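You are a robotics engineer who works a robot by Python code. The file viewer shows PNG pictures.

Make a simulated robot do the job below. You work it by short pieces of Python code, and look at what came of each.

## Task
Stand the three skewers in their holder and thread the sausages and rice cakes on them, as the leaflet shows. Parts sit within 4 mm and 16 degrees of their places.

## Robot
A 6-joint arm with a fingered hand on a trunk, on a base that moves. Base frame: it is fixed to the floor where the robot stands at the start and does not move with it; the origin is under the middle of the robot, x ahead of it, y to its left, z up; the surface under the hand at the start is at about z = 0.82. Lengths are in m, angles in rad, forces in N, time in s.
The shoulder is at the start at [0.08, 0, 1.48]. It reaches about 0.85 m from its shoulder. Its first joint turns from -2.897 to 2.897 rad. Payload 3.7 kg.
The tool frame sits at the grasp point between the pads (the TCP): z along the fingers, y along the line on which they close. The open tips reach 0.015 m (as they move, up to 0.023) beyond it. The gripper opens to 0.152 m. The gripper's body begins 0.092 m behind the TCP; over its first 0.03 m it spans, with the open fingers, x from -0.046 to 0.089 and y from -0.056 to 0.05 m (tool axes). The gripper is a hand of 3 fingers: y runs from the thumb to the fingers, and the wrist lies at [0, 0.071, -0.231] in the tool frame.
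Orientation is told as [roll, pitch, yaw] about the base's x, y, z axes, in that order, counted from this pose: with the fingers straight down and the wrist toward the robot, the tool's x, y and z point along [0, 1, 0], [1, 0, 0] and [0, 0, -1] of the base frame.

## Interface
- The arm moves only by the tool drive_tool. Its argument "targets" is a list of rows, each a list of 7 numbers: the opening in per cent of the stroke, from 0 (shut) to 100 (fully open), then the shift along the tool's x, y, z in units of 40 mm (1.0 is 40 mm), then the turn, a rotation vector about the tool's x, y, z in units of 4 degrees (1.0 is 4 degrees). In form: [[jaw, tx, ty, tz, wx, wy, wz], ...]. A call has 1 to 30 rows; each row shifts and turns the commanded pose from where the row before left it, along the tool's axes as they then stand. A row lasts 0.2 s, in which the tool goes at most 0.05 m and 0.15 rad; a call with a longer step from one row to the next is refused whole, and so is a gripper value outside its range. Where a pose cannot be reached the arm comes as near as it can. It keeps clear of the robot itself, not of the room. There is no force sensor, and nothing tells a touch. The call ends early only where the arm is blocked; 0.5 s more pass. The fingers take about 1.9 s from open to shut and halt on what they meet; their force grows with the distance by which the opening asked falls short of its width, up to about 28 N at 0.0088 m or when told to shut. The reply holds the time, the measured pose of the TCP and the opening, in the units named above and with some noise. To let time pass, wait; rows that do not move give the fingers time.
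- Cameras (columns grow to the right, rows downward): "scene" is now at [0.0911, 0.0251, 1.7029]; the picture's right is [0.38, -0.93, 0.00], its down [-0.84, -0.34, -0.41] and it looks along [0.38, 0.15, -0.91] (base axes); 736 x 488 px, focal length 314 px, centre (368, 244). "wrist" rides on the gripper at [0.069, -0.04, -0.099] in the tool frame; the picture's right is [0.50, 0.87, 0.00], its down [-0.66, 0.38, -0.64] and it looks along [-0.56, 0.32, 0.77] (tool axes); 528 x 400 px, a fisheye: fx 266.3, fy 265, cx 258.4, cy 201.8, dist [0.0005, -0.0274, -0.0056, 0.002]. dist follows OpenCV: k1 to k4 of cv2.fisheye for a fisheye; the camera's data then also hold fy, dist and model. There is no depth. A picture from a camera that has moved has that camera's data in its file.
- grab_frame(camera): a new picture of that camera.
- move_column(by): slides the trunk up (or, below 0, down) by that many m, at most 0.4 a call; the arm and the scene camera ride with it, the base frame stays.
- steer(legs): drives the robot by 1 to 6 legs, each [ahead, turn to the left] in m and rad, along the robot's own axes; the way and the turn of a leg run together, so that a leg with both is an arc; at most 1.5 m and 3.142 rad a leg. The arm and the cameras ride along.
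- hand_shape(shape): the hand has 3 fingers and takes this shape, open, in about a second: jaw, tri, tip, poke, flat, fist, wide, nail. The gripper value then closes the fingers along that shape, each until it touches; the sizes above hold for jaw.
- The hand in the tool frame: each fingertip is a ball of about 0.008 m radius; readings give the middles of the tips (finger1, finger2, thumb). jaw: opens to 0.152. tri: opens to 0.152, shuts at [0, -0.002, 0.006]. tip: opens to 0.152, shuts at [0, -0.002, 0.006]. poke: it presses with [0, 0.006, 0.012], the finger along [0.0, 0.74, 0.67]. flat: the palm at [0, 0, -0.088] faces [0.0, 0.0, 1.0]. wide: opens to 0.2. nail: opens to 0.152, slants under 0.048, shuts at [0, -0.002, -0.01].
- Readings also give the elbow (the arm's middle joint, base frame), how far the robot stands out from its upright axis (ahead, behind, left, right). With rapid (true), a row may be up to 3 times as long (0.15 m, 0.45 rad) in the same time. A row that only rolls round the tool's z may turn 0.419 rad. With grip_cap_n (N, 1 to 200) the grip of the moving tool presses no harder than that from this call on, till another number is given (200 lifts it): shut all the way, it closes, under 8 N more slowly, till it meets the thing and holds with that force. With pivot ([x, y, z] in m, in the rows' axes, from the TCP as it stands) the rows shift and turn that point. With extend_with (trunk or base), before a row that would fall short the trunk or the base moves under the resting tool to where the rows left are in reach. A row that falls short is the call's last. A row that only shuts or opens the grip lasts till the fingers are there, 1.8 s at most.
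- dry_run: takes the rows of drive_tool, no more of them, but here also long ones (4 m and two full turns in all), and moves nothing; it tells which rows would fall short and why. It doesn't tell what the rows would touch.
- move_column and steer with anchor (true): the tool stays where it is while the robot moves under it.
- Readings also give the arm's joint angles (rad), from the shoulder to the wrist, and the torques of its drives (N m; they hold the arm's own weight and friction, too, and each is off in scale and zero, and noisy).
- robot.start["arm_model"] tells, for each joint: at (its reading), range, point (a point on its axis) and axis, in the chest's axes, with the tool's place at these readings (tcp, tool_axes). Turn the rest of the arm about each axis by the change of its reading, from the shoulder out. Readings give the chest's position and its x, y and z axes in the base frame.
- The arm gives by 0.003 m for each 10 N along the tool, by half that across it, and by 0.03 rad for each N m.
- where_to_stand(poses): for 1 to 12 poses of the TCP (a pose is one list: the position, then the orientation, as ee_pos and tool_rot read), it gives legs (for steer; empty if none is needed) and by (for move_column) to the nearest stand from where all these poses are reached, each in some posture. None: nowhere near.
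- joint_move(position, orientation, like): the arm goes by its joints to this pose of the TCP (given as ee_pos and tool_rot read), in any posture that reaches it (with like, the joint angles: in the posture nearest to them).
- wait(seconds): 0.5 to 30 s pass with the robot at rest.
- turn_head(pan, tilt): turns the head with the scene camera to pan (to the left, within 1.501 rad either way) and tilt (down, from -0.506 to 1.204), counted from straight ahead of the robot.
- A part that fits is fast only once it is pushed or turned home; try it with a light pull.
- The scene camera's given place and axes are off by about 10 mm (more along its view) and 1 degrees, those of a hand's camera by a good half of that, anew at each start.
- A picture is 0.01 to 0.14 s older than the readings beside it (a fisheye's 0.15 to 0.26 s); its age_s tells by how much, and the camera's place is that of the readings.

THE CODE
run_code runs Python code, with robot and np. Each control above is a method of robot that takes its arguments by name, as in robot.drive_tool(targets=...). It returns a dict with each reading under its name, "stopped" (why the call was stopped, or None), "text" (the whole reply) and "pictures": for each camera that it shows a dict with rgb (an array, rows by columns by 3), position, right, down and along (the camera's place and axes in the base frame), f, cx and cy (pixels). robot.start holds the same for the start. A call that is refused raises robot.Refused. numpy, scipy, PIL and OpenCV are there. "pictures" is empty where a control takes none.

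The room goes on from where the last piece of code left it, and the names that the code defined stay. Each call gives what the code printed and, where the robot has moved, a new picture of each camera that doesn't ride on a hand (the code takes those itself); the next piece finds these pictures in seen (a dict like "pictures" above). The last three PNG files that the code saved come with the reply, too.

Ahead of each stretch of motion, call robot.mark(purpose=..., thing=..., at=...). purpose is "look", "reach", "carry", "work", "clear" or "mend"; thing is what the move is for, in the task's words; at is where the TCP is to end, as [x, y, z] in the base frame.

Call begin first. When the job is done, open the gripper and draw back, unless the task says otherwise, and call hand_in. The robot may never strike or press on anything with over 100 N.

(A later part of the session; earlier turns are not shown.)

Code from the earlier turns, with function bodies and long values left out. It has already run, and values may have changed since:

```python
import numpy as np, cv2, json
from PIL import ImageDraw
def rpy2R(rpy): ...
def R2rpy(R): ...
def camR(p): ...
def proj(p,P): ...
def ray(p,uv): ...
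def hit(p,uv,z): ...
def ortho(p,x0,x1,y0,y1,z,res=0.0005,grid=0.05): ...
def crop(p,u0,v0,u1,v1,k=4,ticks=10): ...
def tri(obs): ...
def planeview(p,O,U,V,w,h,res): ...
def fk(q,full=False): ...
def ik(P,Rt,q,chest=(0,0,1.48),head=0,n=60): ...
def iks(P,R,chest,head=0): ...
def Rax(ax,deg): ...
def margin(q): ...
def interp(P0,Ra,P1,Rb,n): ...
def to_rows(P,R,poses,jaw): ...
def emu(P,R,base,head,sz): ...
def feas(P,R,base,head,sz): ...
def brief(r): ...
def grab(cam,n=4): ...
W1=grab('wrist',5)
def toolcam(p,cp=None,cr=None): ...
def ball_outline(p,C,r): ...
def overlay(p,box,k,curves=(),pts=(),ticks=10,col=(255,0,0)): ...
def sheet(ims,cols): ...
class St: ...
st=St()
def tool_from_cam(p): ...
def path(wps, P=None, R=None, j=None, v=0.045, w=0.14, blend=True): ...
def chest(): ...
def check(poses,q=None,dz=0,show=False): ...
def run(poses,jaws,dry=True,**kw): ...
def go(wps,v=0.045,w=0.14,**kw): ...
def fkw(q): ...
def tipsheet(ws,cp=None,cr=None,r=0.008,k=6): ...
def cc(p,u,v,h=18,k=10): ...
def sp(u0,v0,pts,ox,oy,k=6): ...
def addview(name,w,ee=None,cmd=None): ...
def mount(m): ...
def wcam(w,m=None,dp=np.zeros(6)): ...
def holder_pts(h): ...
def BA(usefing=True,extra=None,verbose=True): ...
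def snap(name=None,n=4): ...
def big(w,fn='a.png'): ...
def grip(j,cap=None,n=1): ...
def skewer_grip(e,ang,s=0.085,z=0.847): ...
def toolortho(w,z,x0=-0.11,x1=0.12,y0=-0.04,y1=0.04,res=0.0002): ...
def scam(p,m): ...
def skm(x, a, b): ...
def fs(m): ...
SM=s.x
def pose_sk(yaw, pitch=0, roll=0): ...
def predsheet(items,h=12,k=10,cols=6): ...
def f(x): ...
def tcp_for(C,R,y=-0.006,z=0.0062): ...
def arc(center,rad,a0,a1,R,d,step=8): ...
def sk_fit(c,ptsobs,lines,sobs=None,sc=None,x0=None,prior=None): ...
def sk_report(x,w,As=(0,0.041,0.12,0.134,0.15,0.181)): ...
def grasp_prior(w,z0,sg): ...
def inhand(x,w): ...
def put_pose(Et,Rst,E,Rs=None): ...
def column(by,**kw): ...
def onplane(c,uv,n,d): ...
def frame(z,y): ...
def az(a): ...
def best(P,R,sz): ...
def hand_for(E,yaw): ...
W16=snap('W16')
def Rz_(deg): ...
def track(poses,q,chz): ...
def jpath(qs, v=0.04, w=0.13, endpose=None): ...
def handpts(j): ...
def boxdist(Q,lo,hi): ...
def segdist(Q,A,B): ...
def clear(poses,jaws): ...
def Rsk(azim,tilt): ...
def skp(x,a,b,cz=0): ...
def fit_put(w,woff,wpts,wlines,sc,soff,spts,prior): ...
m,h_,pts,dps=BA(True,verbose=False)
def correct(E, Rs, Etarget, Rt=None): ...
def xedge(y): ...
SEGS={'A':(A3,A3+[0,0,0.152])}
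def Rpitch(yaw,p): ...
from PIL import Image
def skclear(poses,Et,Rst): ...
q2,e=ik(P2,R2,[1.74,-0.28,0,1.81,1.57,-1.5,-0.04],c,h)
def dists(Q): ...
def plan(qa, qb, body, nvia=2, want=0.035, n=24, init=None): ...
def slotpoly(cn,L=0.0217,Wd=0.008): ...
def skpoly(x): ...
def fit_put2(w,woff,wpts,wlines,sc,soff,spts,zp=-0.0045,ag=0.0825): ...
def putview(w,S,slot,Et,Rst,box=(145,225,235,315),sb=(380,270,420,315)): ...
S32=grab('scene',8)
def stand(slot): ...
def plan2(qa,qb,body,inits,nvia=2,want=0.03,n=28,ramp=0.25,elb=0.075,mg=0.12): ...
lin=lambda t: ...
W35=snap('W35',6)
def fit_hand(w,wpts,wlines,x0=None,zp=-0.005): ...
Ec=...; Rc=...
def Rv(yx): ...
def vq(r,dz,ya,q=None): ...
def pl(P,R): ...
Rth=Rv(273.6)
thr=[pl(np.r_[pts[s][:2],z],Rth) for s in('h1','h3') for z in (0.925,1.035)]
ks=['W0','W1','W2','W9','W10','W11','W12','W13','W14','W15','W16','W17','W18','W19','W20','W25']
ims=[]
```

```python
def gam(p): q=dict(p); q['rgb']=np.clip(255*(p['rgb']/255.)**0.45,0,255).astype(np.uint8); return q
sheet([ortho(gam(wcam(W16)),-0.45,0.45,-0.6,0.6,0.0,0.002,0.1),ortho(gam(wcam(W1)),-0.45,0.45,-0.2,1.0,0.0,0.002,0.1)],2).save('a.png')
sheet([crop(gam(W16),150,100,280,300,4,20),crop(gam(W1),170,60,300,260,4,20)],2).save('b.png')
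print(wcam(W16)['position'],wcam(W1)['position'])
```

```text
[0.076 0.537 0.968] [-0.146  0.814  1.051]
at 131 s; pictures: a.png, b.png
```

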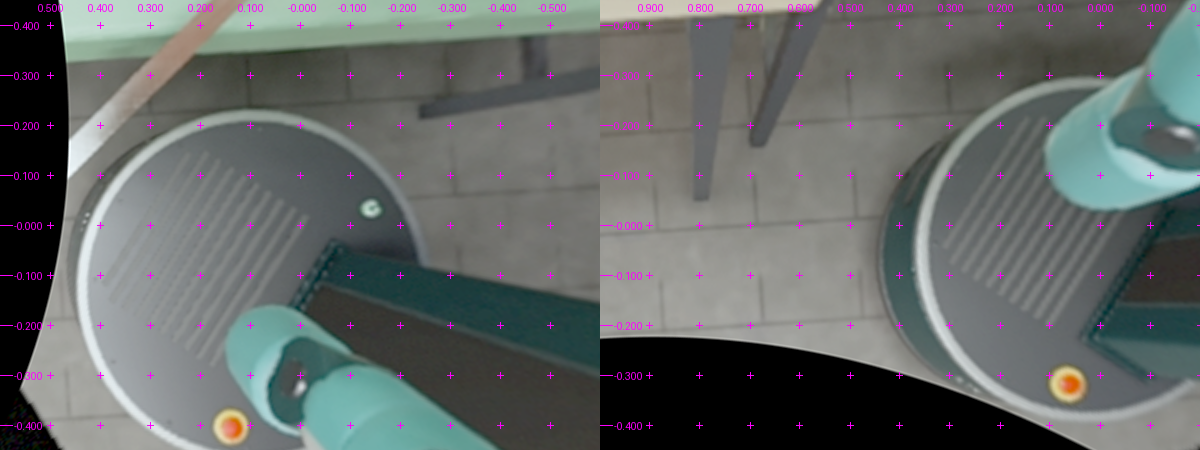

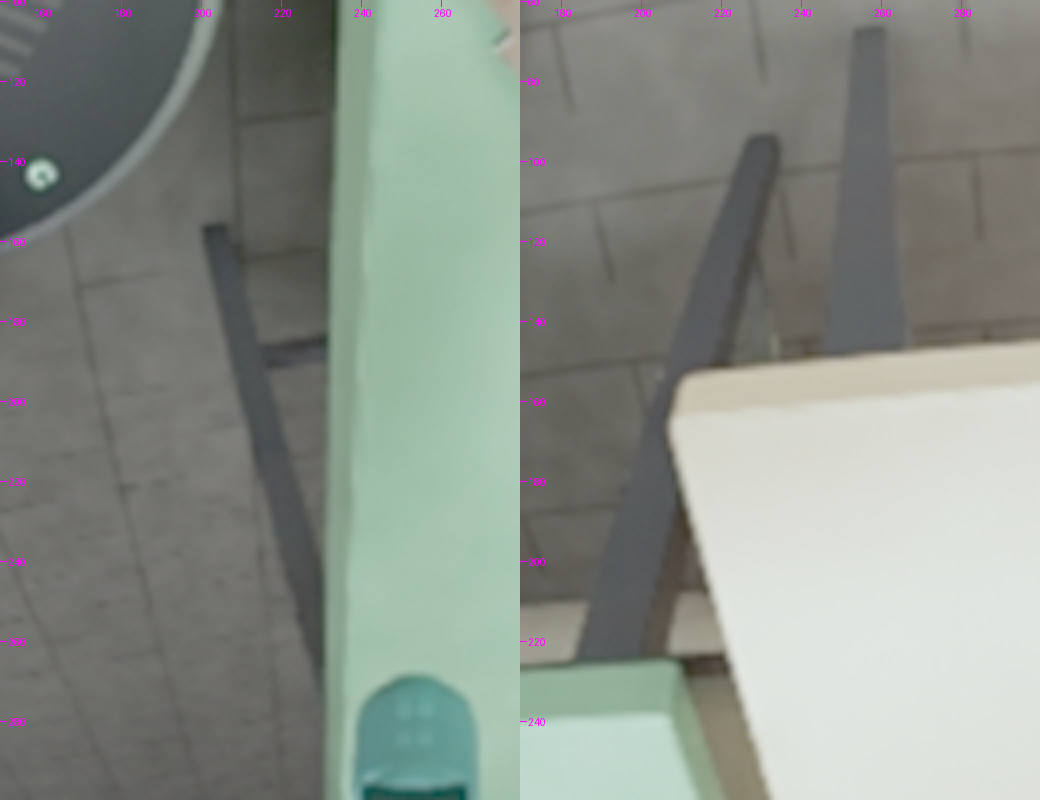

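```python
c,h=chest()
def equiv(P,R,cb,hb):
    c,h=chest(); Rz=Rax('z',np.degrees(h-hb)); return c+Rz@(np.array(P)-cb),Rz@R
def ikv(P,R,cb,hb):
    sh=cb+0.08*az(np.degrees(hb)); ph=np.arctan2(P[1]-sh[1],P[0]-sh[0]); ya=(np.arctan2(R[1,1],R[0,1])-ph+np.pi)%(2*np.pi)-np.pi
    q,e=ik(P,R,[-(ph-hb),0.4,0,1.5,-0.4*np.sin(ya),-1.6,np.clip(-ya,-2.9,2.9)],cb,hb,50)
    return (min(margin(q),3.0-abs(q[6])) if e<1e-3 else -1),q
for bx,by,hb in [(0.06,0.02,0.0),(0.06,0.02,-0.6),(0.09,0.035,-0.3),(0.09,0.035,-0.6),(0.12,0.05,-0.45),(0.14,0.055,-0.45),(0.02,0.0,-0.3)]:
    cb=np.array([bx,by,1.48]); out=[]
    for s in ('h3','h2','h1'):
        for z in (0.925,1.03):
            P=np.r_[pts[s][:2],z]; m,q=ikv(P,Rth,cb,hb)
            r=robot.where_to_stand(poses=[pl(*equiv(P,Rth,cb,hb))]); ok=(r['legs']==[] and abs(r['by'])<1e-6)
            out.append('%5.2f%s(%.2f)'%(m,'+' if ok else '-',fk(q,True)[2][2][0]))
    print(bx,by,hb,'leg %.3f'%np.hypot(bx-0.215,by+0.24),' '.join(out))
```

```text
0.06 0.02 0.0 leg 0.303  0.49+(0.02)  0.14+(0.04)  0.63+(0.07)  0.30+(0.08)  0.58+(0.10)  0.26+(0.11)
0.06 0.02 -0.6 leg 0.303  0.59+(0.08)  0.25+(0.08)  0.63+(0.08)  0.29+(0.08)  0.60+(0.06)  0.29+(0.06)
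0.09 0.035 -0.3 leg 0.302  0.46+(0.04)  0.11+(0.06)  0.60+(0.08)  0.25+(0.08)  0.53+(0.08)  0.21+(0.08)
0.09 0.035 -0.6 leg 0.302  0.51+(0.08)  0.17+(0.08)  0.59+(0.08)  0.25+(0.08)  0.55+(0.06)  0.23+(0.06)
0.12 0.05 -0.45 leg 0.305  0.43+(0.07)  0.07+(0.07)  0.55+(0.08)  0.20+(0.08)  0.48+(0.07)  0.17+(0.07)
0.14 0.055 -0.45 leg 0.304  0.41+(0.08)  0.04+(0.08)  0.50+(0.09)  0.17+(0.08)  0.44+(0.07)  0.13+(0.07)
0.02 0.0 -0.3 leg 0.309  0.58+(0.07)  0.31+(0.09)  0.68+(0.09)  0.34+(0.10)  0.66+(0.10)  0.34+(0.10)
at 131 s; pictures: scene
```

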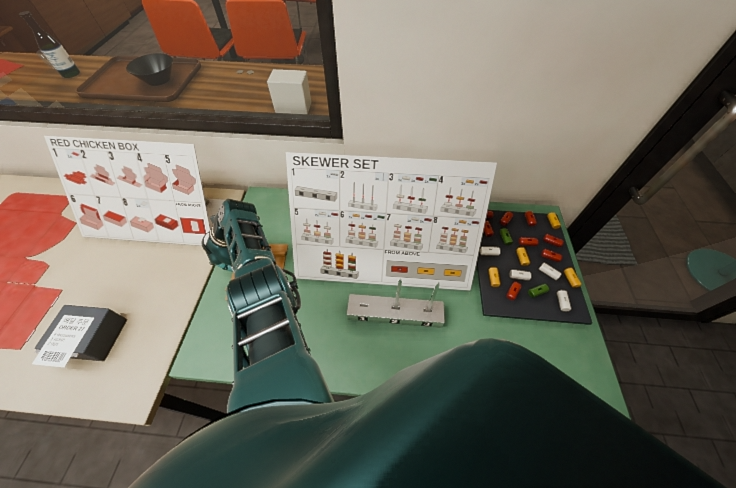

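```python
robot.mark(purpose='carry',thing='third skewer',at=[float(x) for x in put_pose(Ec,Rc,pts['h1']+[0,0,0.02])[0]])
go([(st.P+[0,0,0.008],None,0,0.008),(st.P+[0,0,0.04],None,0,0.016)])
def steer(legs,**kw):
    P0,R0_=np.array(st.last['ee_pos']),rpy2R(st.last['tool_rot']); b0=np.array(st.last['robot x, y, heading'])
    r=robot.steer(legs=legs,**kw); st.last=r; b1=np.array(r['robot x, y, heading'])
    if not kw.get('anchor'):
        Rz=Rax('z',np.degrees(b1[2]-b0[2])); st.P=np.r_[b1[:2],0]+Rz@(st.P-np.r_[b0[:2],0]); st.R=Rz@st.R
    print('steer t',r['time'],r['stopped'],b1,'err mm',((np.array(r['ee_pos'])-st.P)*1000).round(1),'gap',r['finger_gap']); return r
steer([[-0.10,0.0]])
W36=snap('W36',4); print(st.last['fingertips'])
sheet([crop(W35,160,220,235,300,8,5),crop(W36,160,220,235,300,8,5)],2).save('a.png')
c,h=chest(); qn=np.array(st.last['joint angles'])
P1,R1=put_pose(Ec,Rc,pts['h1']+[0,0,0.02]); q1_,e=ik(P1,R1,q2,c,h); qb,e=ik(P1+[0,0,0.012],R1,q1_,c,h); print(e,q1_)
skb=np.c_[Ec+np.outer(np.linspace(0,0.181,10),Rc[:,0]),np.full(10,0.006)]
body=np.vstack([handpts(0),skb,[[0,0.071,-0.231,0.075]]]); qa=qn
inits=[[lin(1/3)+d1,lin(2/3)+d2] for d1,d2 in [([0,0,0,0.4,0,-0.2,0],[0,0,0,0.4,0,-0.2,0]),([-0.1,-0.2,0,0.4,0.2,-0.4,0],[0,-0.1,0,0.4,0,-0.3,0])]]
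Q=plan2(qa,qb,body,inits,want=0.035)
poses=jpath(list(Q)+[q1_],endpose=(P1,R1),v=0.028,w=0.09)
print(check(poses,show=True)); print(clear(poses,0)); print(skclear(poses,Ec,Rc),len(poses))
print(robot.dry_run(targets=to_rows(st.P,st.R,poses,0)[:30])['text'])
```

```text
t 131.7 cmd [0.3919, 0.6584, 0.8865] err mm [ 1.1  0.7 -0.5] rot [ 0.    -0.003 -0.004] gap 0.0069
steer t 133.5 None [-0.124  0.121  1.001] err mm [-2.2  3.2 -0.3] gap 0.0068
[[0.007, 0.0041, -0.0123], [-0.0077, 0.0043, -0.0107], [0.0003, -0.0134, -0.0098]]
8.651147778574339e-07 [ 1.29   0.062  0.     1.451  1.545 -1.722 -0.088]
[np.float64(0.059), np.float64(0.073)]
clear mm [29. 35. 41. 48. 55. 62. 62. 61. 61. 63. 68. 75. 61. 49. 41. 36. 35. 36. 39. 42. 43. 39. 36. 35. 37. 35. 29. 20.]
[0.347 0.564 0.894] [ 0.41  0.78  0.91  0.67 -1.39  1.92] 0.61 [0.14 0.34 1.13]
[0.35  0.556 0.902] [ 0.44  0.75  0.99  0.72 -1.45  1.84] 0.55 [0.14 0.33 1.12]
[0.353 0.548 0.91 ] [ 0.47  0.72  1.06  0.76 -1.51  1.76] 0.49 [0.13 0.32 1.11]
[0.355 0.539 0.917] [ 0.5   0.69  1.14  0.8  -1.57  1.69] 0.44 [0.13 0.31 1.1 ]
[0.356 0.53  0.923] [ 0.53  0.65  1.21  0.84 -1.62  1.62] 0.39 [0.13 0.3  1.09]
[0.357 0.521 0.929] [ 0.56  0.62  1.28  0.88 -1.66  1.54] 0.35 [0.12 0.29 1.09]
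[0.357 0.511 0.935] [ 0.59  0.58  1.35  0.92 -1.69  1.46] 0.32 [0.12 0.28 1.08]
[0.356 0.501 0.939] [ 0.63  0.53  1.42  0.96 -1.72  1.39] 0.29 [0.11 0.27 1.07]
[0.355 0.49  0.944] [ 0.66  0.49  1.49  0.99 -1.74  1.31] 0.27 [0.1  0.25 1.06]
[0.353 0.479 0.949] [ 0.7   0.44  1.56  1.03 -1.75  1.23] 0.26 [0.09 0.24 1.05]
[0.35  0.468 0.954] [ 0.74  0.39  1.62  1.07 -1.76  1.14] 0.25 [0.07 0.23 1.04]
[0.346 0.457 0.959] [ 0.78  0.34  1.68  1.1  -1.76  1.06] 0.25 [0.06 0.22 1.03]
[0.342 0.446 0.965] [ 0.82  0.29  1.74  1.14 -1.76  0.97] 0.25 [0.05 0.21 1.03]
[0.337 0.434 0.971] [ 0.86  0.24  1.78  1.18 -1.76  0.88] 0.25 [0.03 0.21 1.02]
[0.333 0.422 0.977] [ 0.91  0.19  1.82  1.22 -1.75  0.78] 0.26 [0.02 0.2  1.02]
[0.329 0.409 0.982] [ 0.96  0.14  1.84  1.26 -1.74  0.67] 0.26 [0.   0.19 1.01]
[0.328 0.395 0.985] [ 1.02  0.11  1.83  1.31 -1.74  0.55] 0.27 [-0.01  0.19  1.01]
[0.328 0.379 0.985] [ 1.08  0.08  1.8   1.36 -1.73  0.42] 0.27 [-0.02  0.19  1.01]
[0.332 0.361 0.982] [ 1.14  0.06  1.73  1.42 -1.73  0.29] 0.28 [-0.03  0.18  1.01]
[0.337 0.341 0.976] [ 1.2   0.06  1.65  1.47 -1.73  0.15] 0.28 [-0.03  0.18  1.01]
[0.342 0.32  0.97 ] [ 1.26  0.06  1.55  1.52 -1.72  0.03] 0.28 [-0.03  0.18  1.01]
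[0.344 0.308 0.955] [ 1.29  0.06  1.45  1.54 -1.72 -0.09] 0.29 [-0.03  0.17  1.01]
{'margin': np.float64(0.25), 'maxstep': np.float64(0.14), 'elbowz': np.float64(1.006), 'q': array([ 1.29,  0.06,  0.  ,  1.45,  1.54, -1.72, -0.09])}
{'table': (59.1, 0, 9), 'holder': (51.7, 21, 15), 'leaflet': (65.8, 1, 6), 'A': (51.3, 18, 29), 'B': (20.0, 21, 15)}
{'table': (56.3, 21), 'holder': (20.3, 21), 'rack': (62.5, 0), 'leaflet': (65.3, 5), 'A': (156.1, 21), 'B': (76.0, 21)} 22
every row is in reach
fingertips at the last pose, as now bent (base frame): [[0.334, 0.299, 0.963], [0.335, 0.3, 0.949], [0.323, 0.314, 0.955]]
at 134 s; pictures: scene, a.png
```

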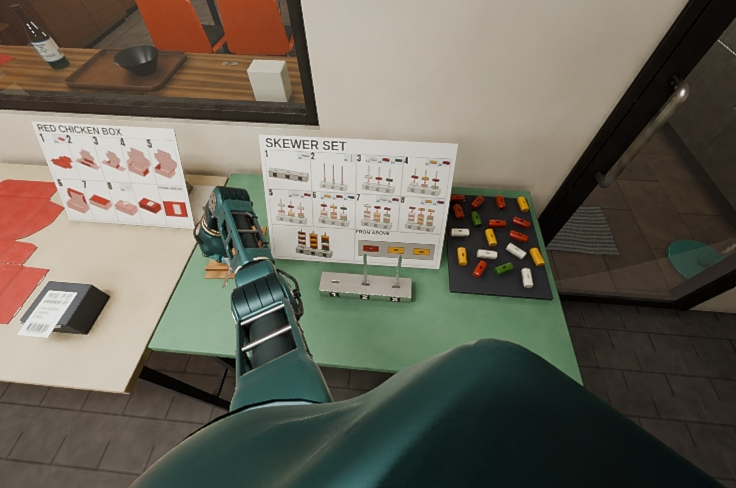

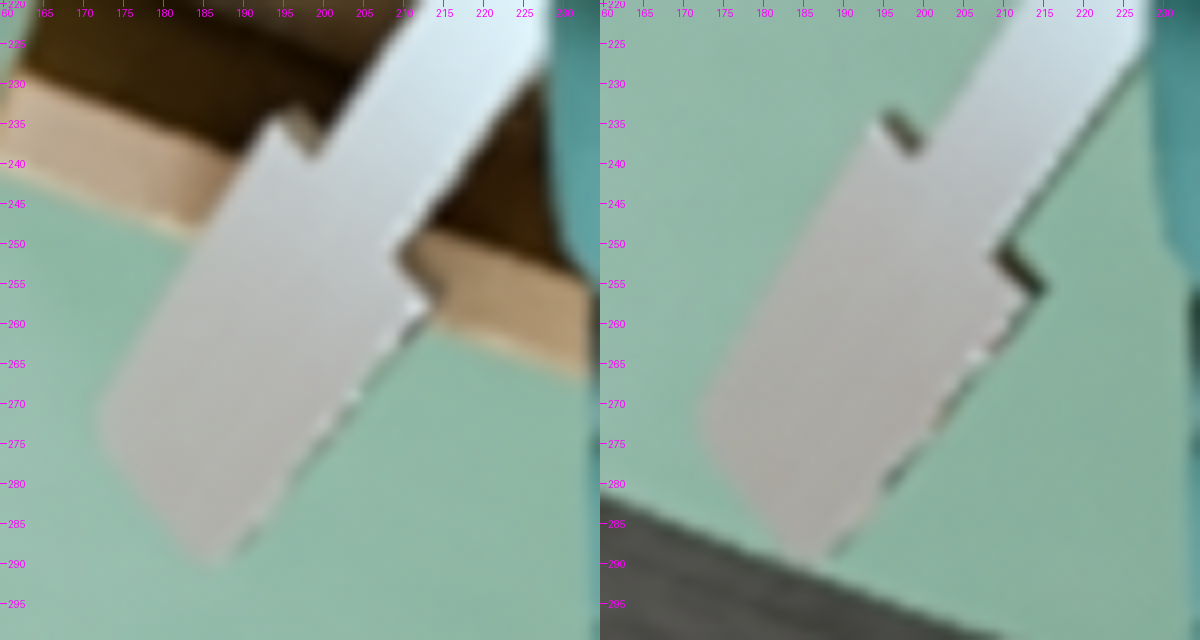

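```python
st.P=np.array(st.last['ee_pos']); 
poses=jpath(list(Q)+[q1_],endpose=(P1,R1),v=0.028,w=0.09)
robot.mark(purpose='carry',thing='third skewer',at=[float(x) for x in P1])
run(poses,0)
st.last=robot.wait(seconds=0.5); print(st.last['fingertips'])
W37=snap('W37',8); S37=grab('scene',8)
print(proj(scam(S37,SM),pts['h1']))
putview(W37,S37,'h1',Ec,Rc,sb=(315,235,375,295)); big(W37,'c.png')
```

```text
t 138.5 cmd [0.344, 0.3077, 0.9549] err mm [-1.1 -0.   1.3] rot [-0.006 -0.002 -0.006] gap 0.0068
[[0.007, 0.0041, -0.0123], [-0.0077, 0.0043, -0.0107], [0.0003, -0.0134, -0.0098]]
[334.801 280.989]
pred end [0.3341, 0.3074, 0.8772]
at 139 s; pictures: scene, a.png, b.png, c.png
```

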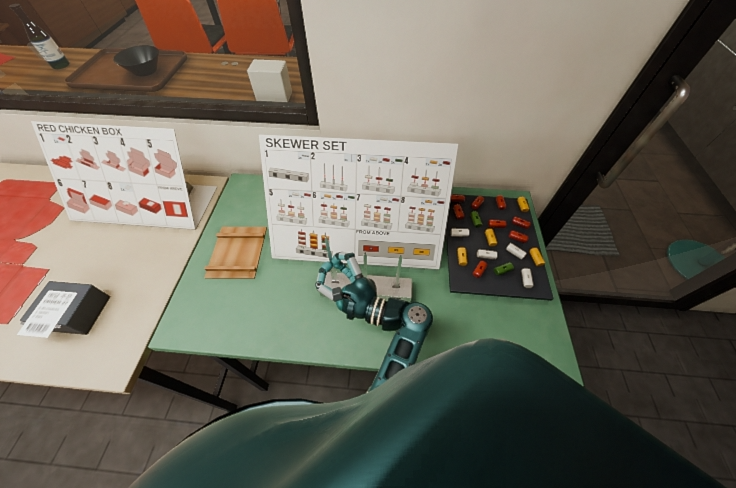

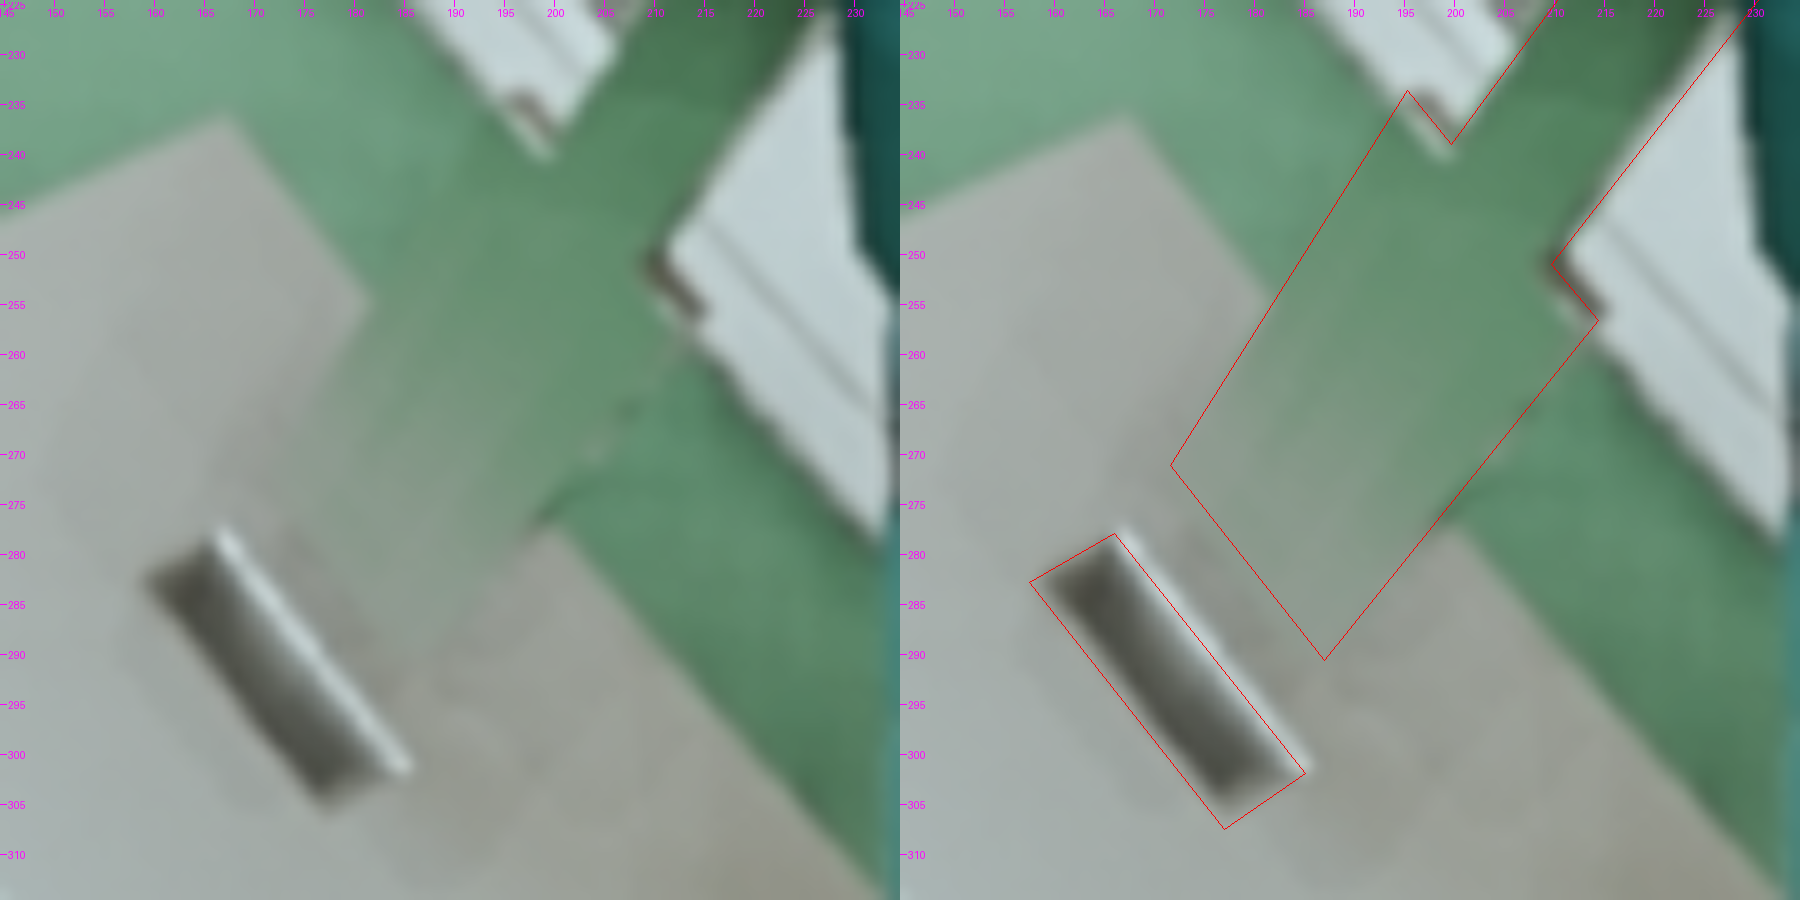

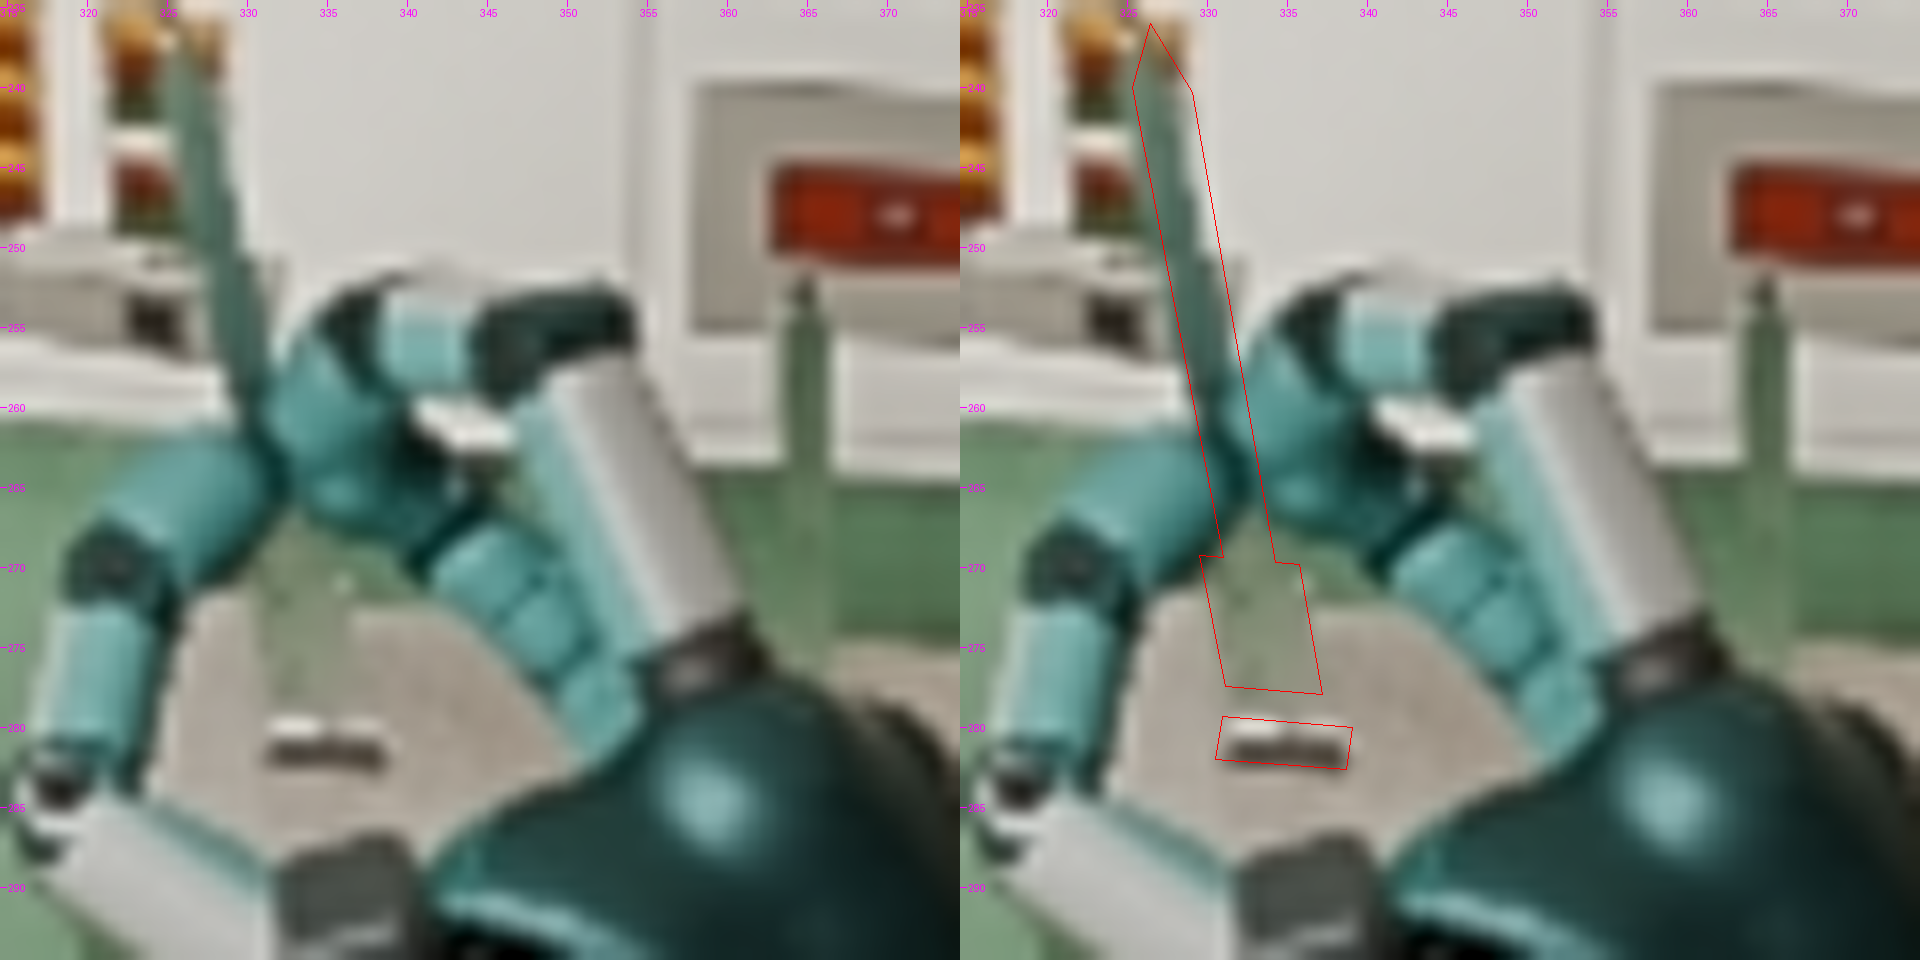

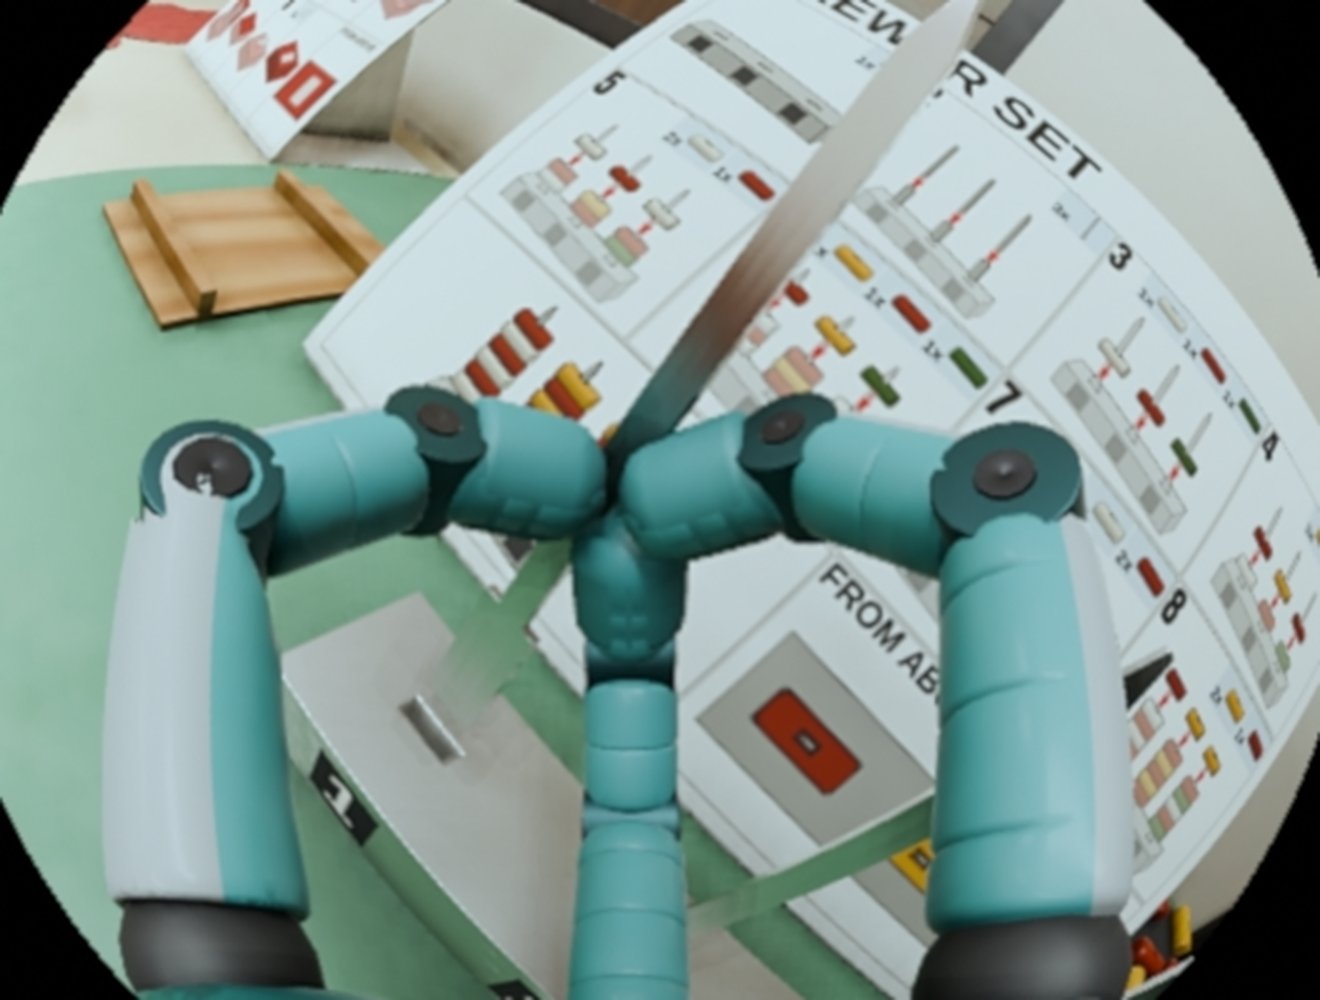

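```python
Pn=st.P+[0.002,0.0003,-0.019]
robot.mark(purpose='carry',thing='third skewer',at=[float(x) for x in Pn])
go([(Pn,None,0,0.007)])
st.last=robot.wait(seconds=0.5); print(st.last['fingertips'])
W38=snap('W38',8); S38=grab('scene',8)
putview(W38,S38,'h1',Ec,Rc,box=(155,235,225,305),sb=(320,262,350,292))
```

```text
t 140.0 cmd [0.346, 0.308, 0.9359] err mm [-1.4  0.7  1.1] rot [-0.005  0.003 -0.007] gap 0.0068
[[0.007, 0.0041, -0.0123], [-0.0077, 0.0043, -0.0107], [0.0003, -0.0134, -0.0098]]
pred end [0.336, 0.308, 0.8579]
at 141 s; pictures: scene, a.png, b.png
```

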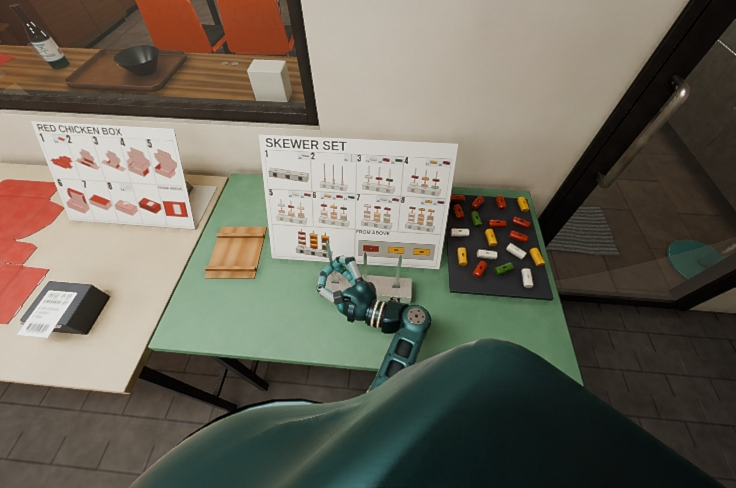

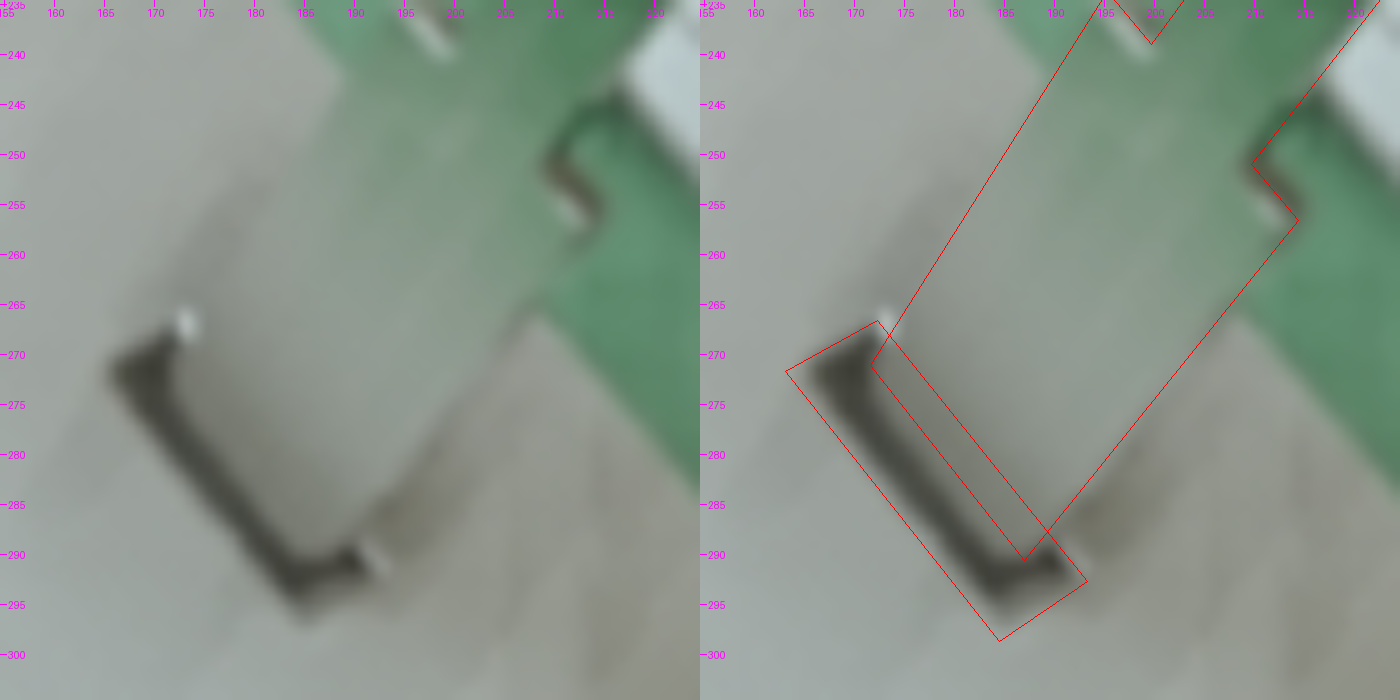

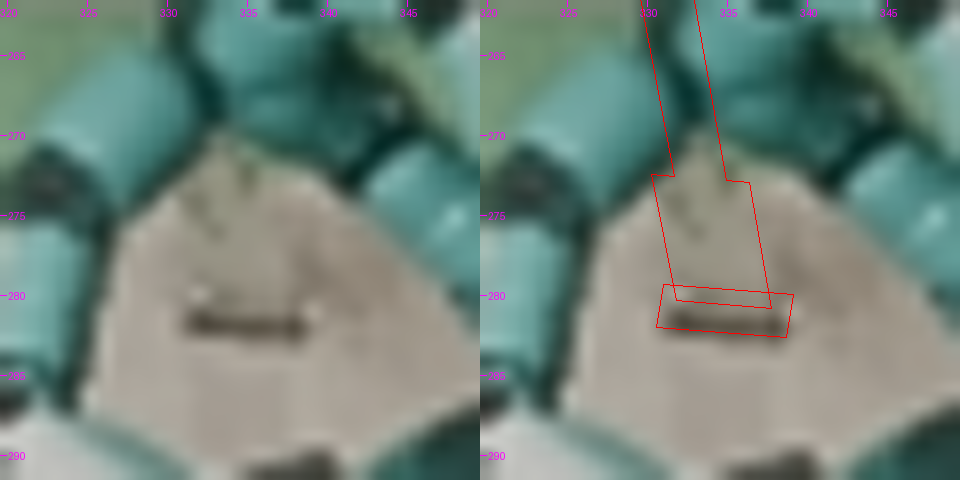

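```python
Pn=st.P+[0,0,-0.023]
poses,jaws=path([(st.P+[0,0,-0.009],None,0,0.003),(Pn,None,0,0.005)]); print(clear(poses[-1:],11))
robot.mark(purpose='carry',thing='third skewer',at=[float(x) for x in Pn])
run(poses,jaws); print(st.last['fingertips'])
Wq=grab('wrist',2)
robot.mark(purpose='clear',thing='third skewer',at=[float(x) for x in Pn-st.R[:,2]*0.012+[0,0,0.006]])
grip(11)
go([(Pn-st.R[:,2]*0.012+[0,0,0.006],None,11,0.007)])
st.last=robot.wait(seconds=0.5)
W39=snap('W39',8); S39=grab('scene',8)
wc=wcam(W39); sc=scam(S39,SM)
overlay(W39,(120,0,528,400),3,[proj(wc,skpoly(stand(s))) for s in('h1','h2')],ticks=20).save('a.png')
overlay(S39,(315,240,410,300),12,[proj(sc,skpoly(stand(s))) for s in('h1','h2','h3')],ticks=5).save('b.png')
```

```text
{'table': (36.1, 0, 29), 'holder': (3.8, 0, 15), 'leaflet': (78.1, 0, 9), 'A': (63.1, 0, 28), 'B': (15.9, 0, 15)}
t 142.2 cmd [0.346, 0.308, 0.9129] err mm [-2.  -0.9  2.1] rot [-0.005  0.003 -0.008] gap 0.0068
[[0.007, 0.0041, -0.0123], [-0.0077, 0.0043, -0.0107], [0.0003, -0.0134, -0.0098]]
grip t 143.3 gap 0.0164 tips [[0.0147, 0.008, -0.0101], [-0.0135, 0.0073, -0.0101], [0.0, -0.0177, -0.0102]] None
t 144.2 cmd [0.3371, 0.3, 0.9188] err mm [ 0. -1.  1.] rot [-0.005  0.003 -0.007] gap 0.0174
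at 145 s; pictures: scene, a.png, b.png
```

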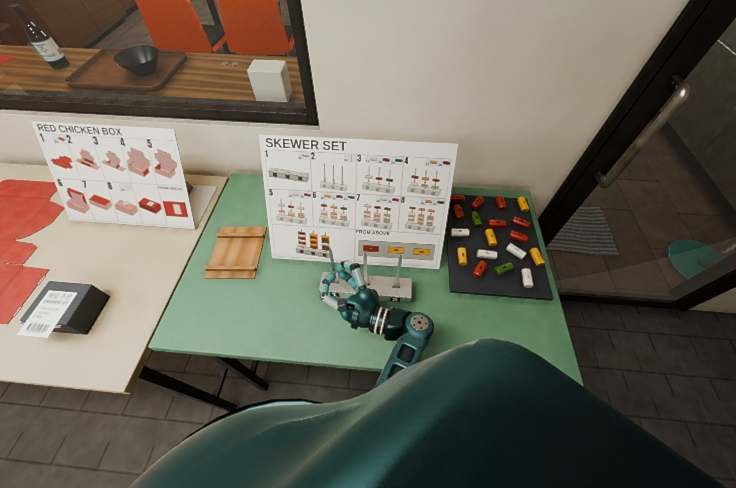

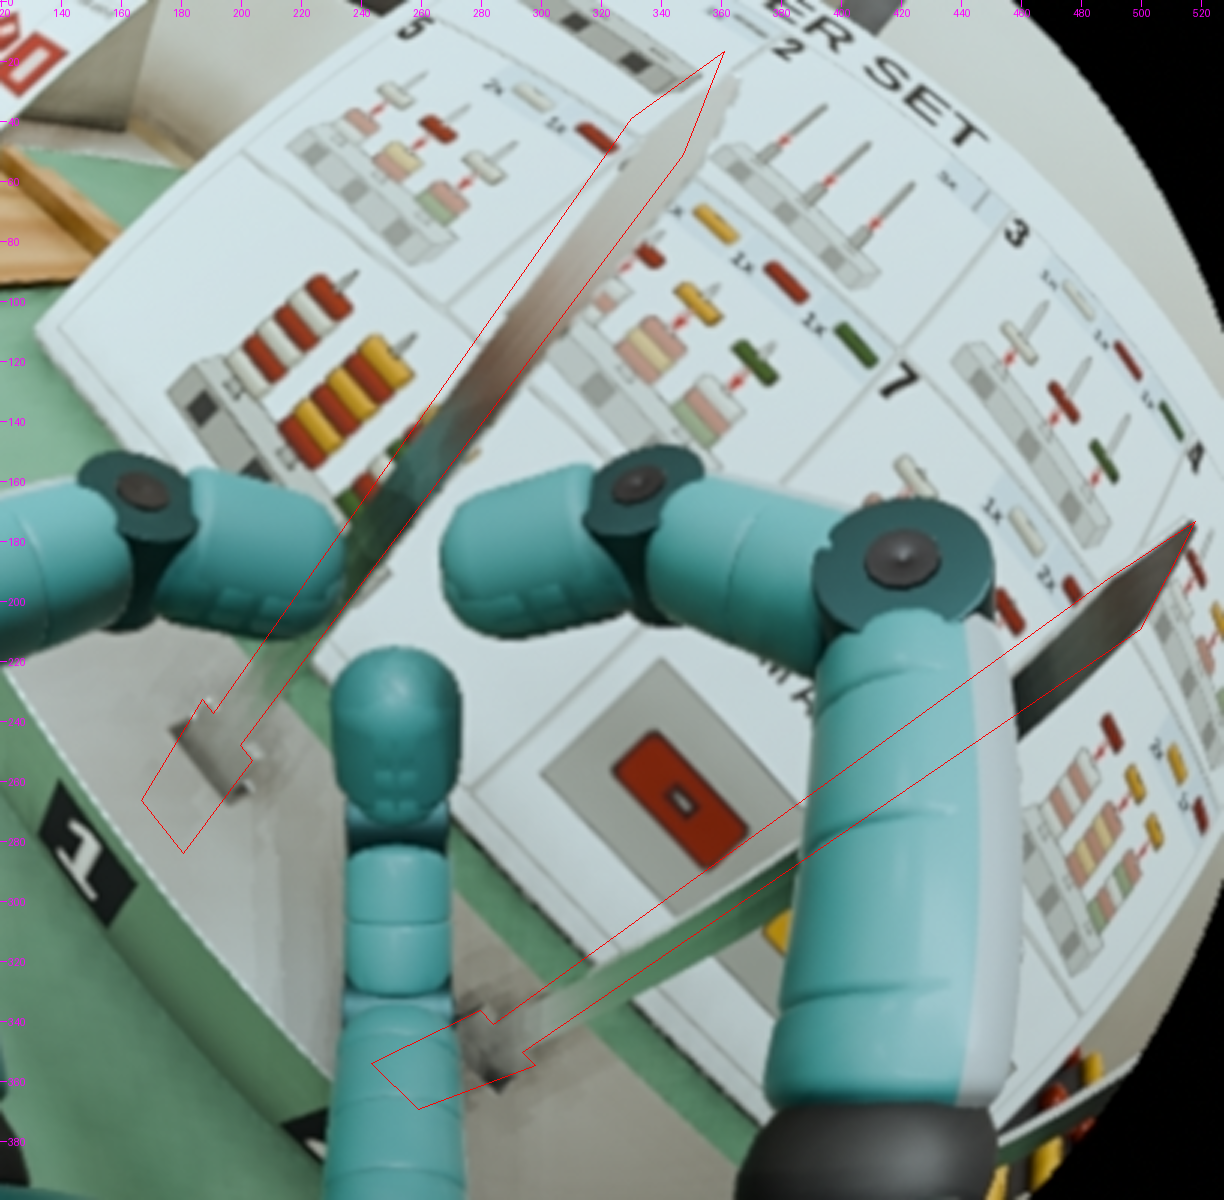

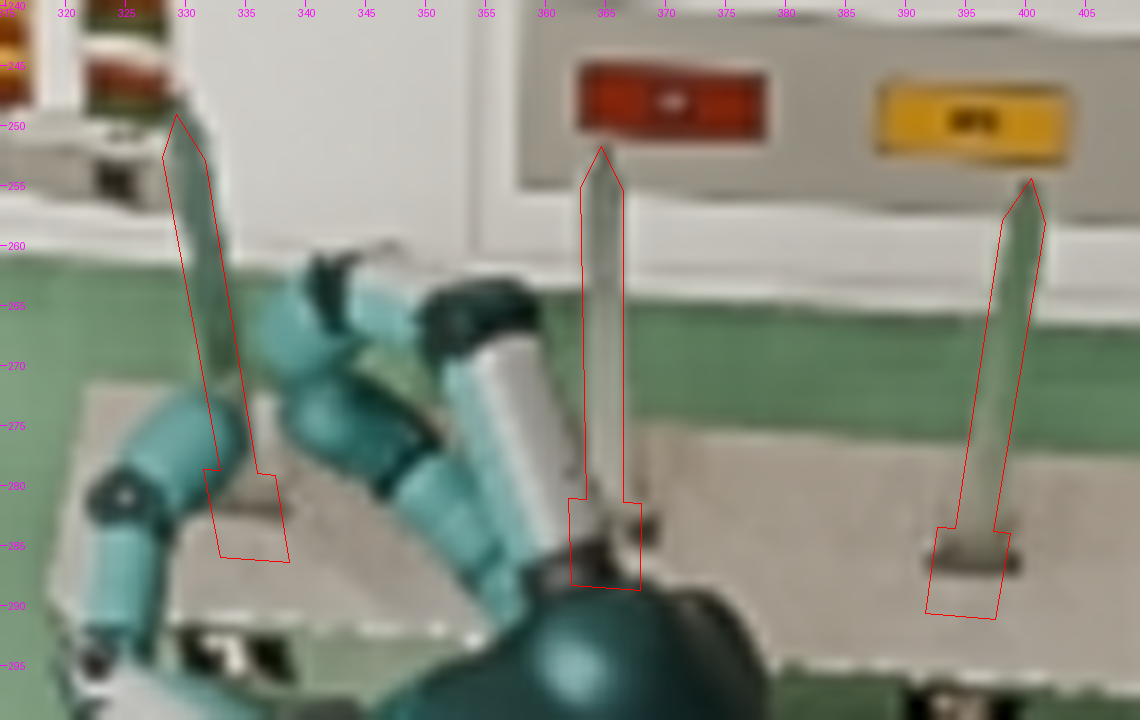

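```python
SEGS['C']=(pts['h1'].copy(),pts['h1']+[0.003,0,0.152])
S40=grab('scene',16)
ortho(scam(S40,SM),0.36,0.80,-0.30,0.08,0.835,0.0005,0.05).save('a.png')
ortho(scam(S32,SM),0.36,0.80,-0.30,0.08,0.835,0.0005,0.05).save('b.png')
```

```text
at 145 s; pictures: a.png, b.png
```

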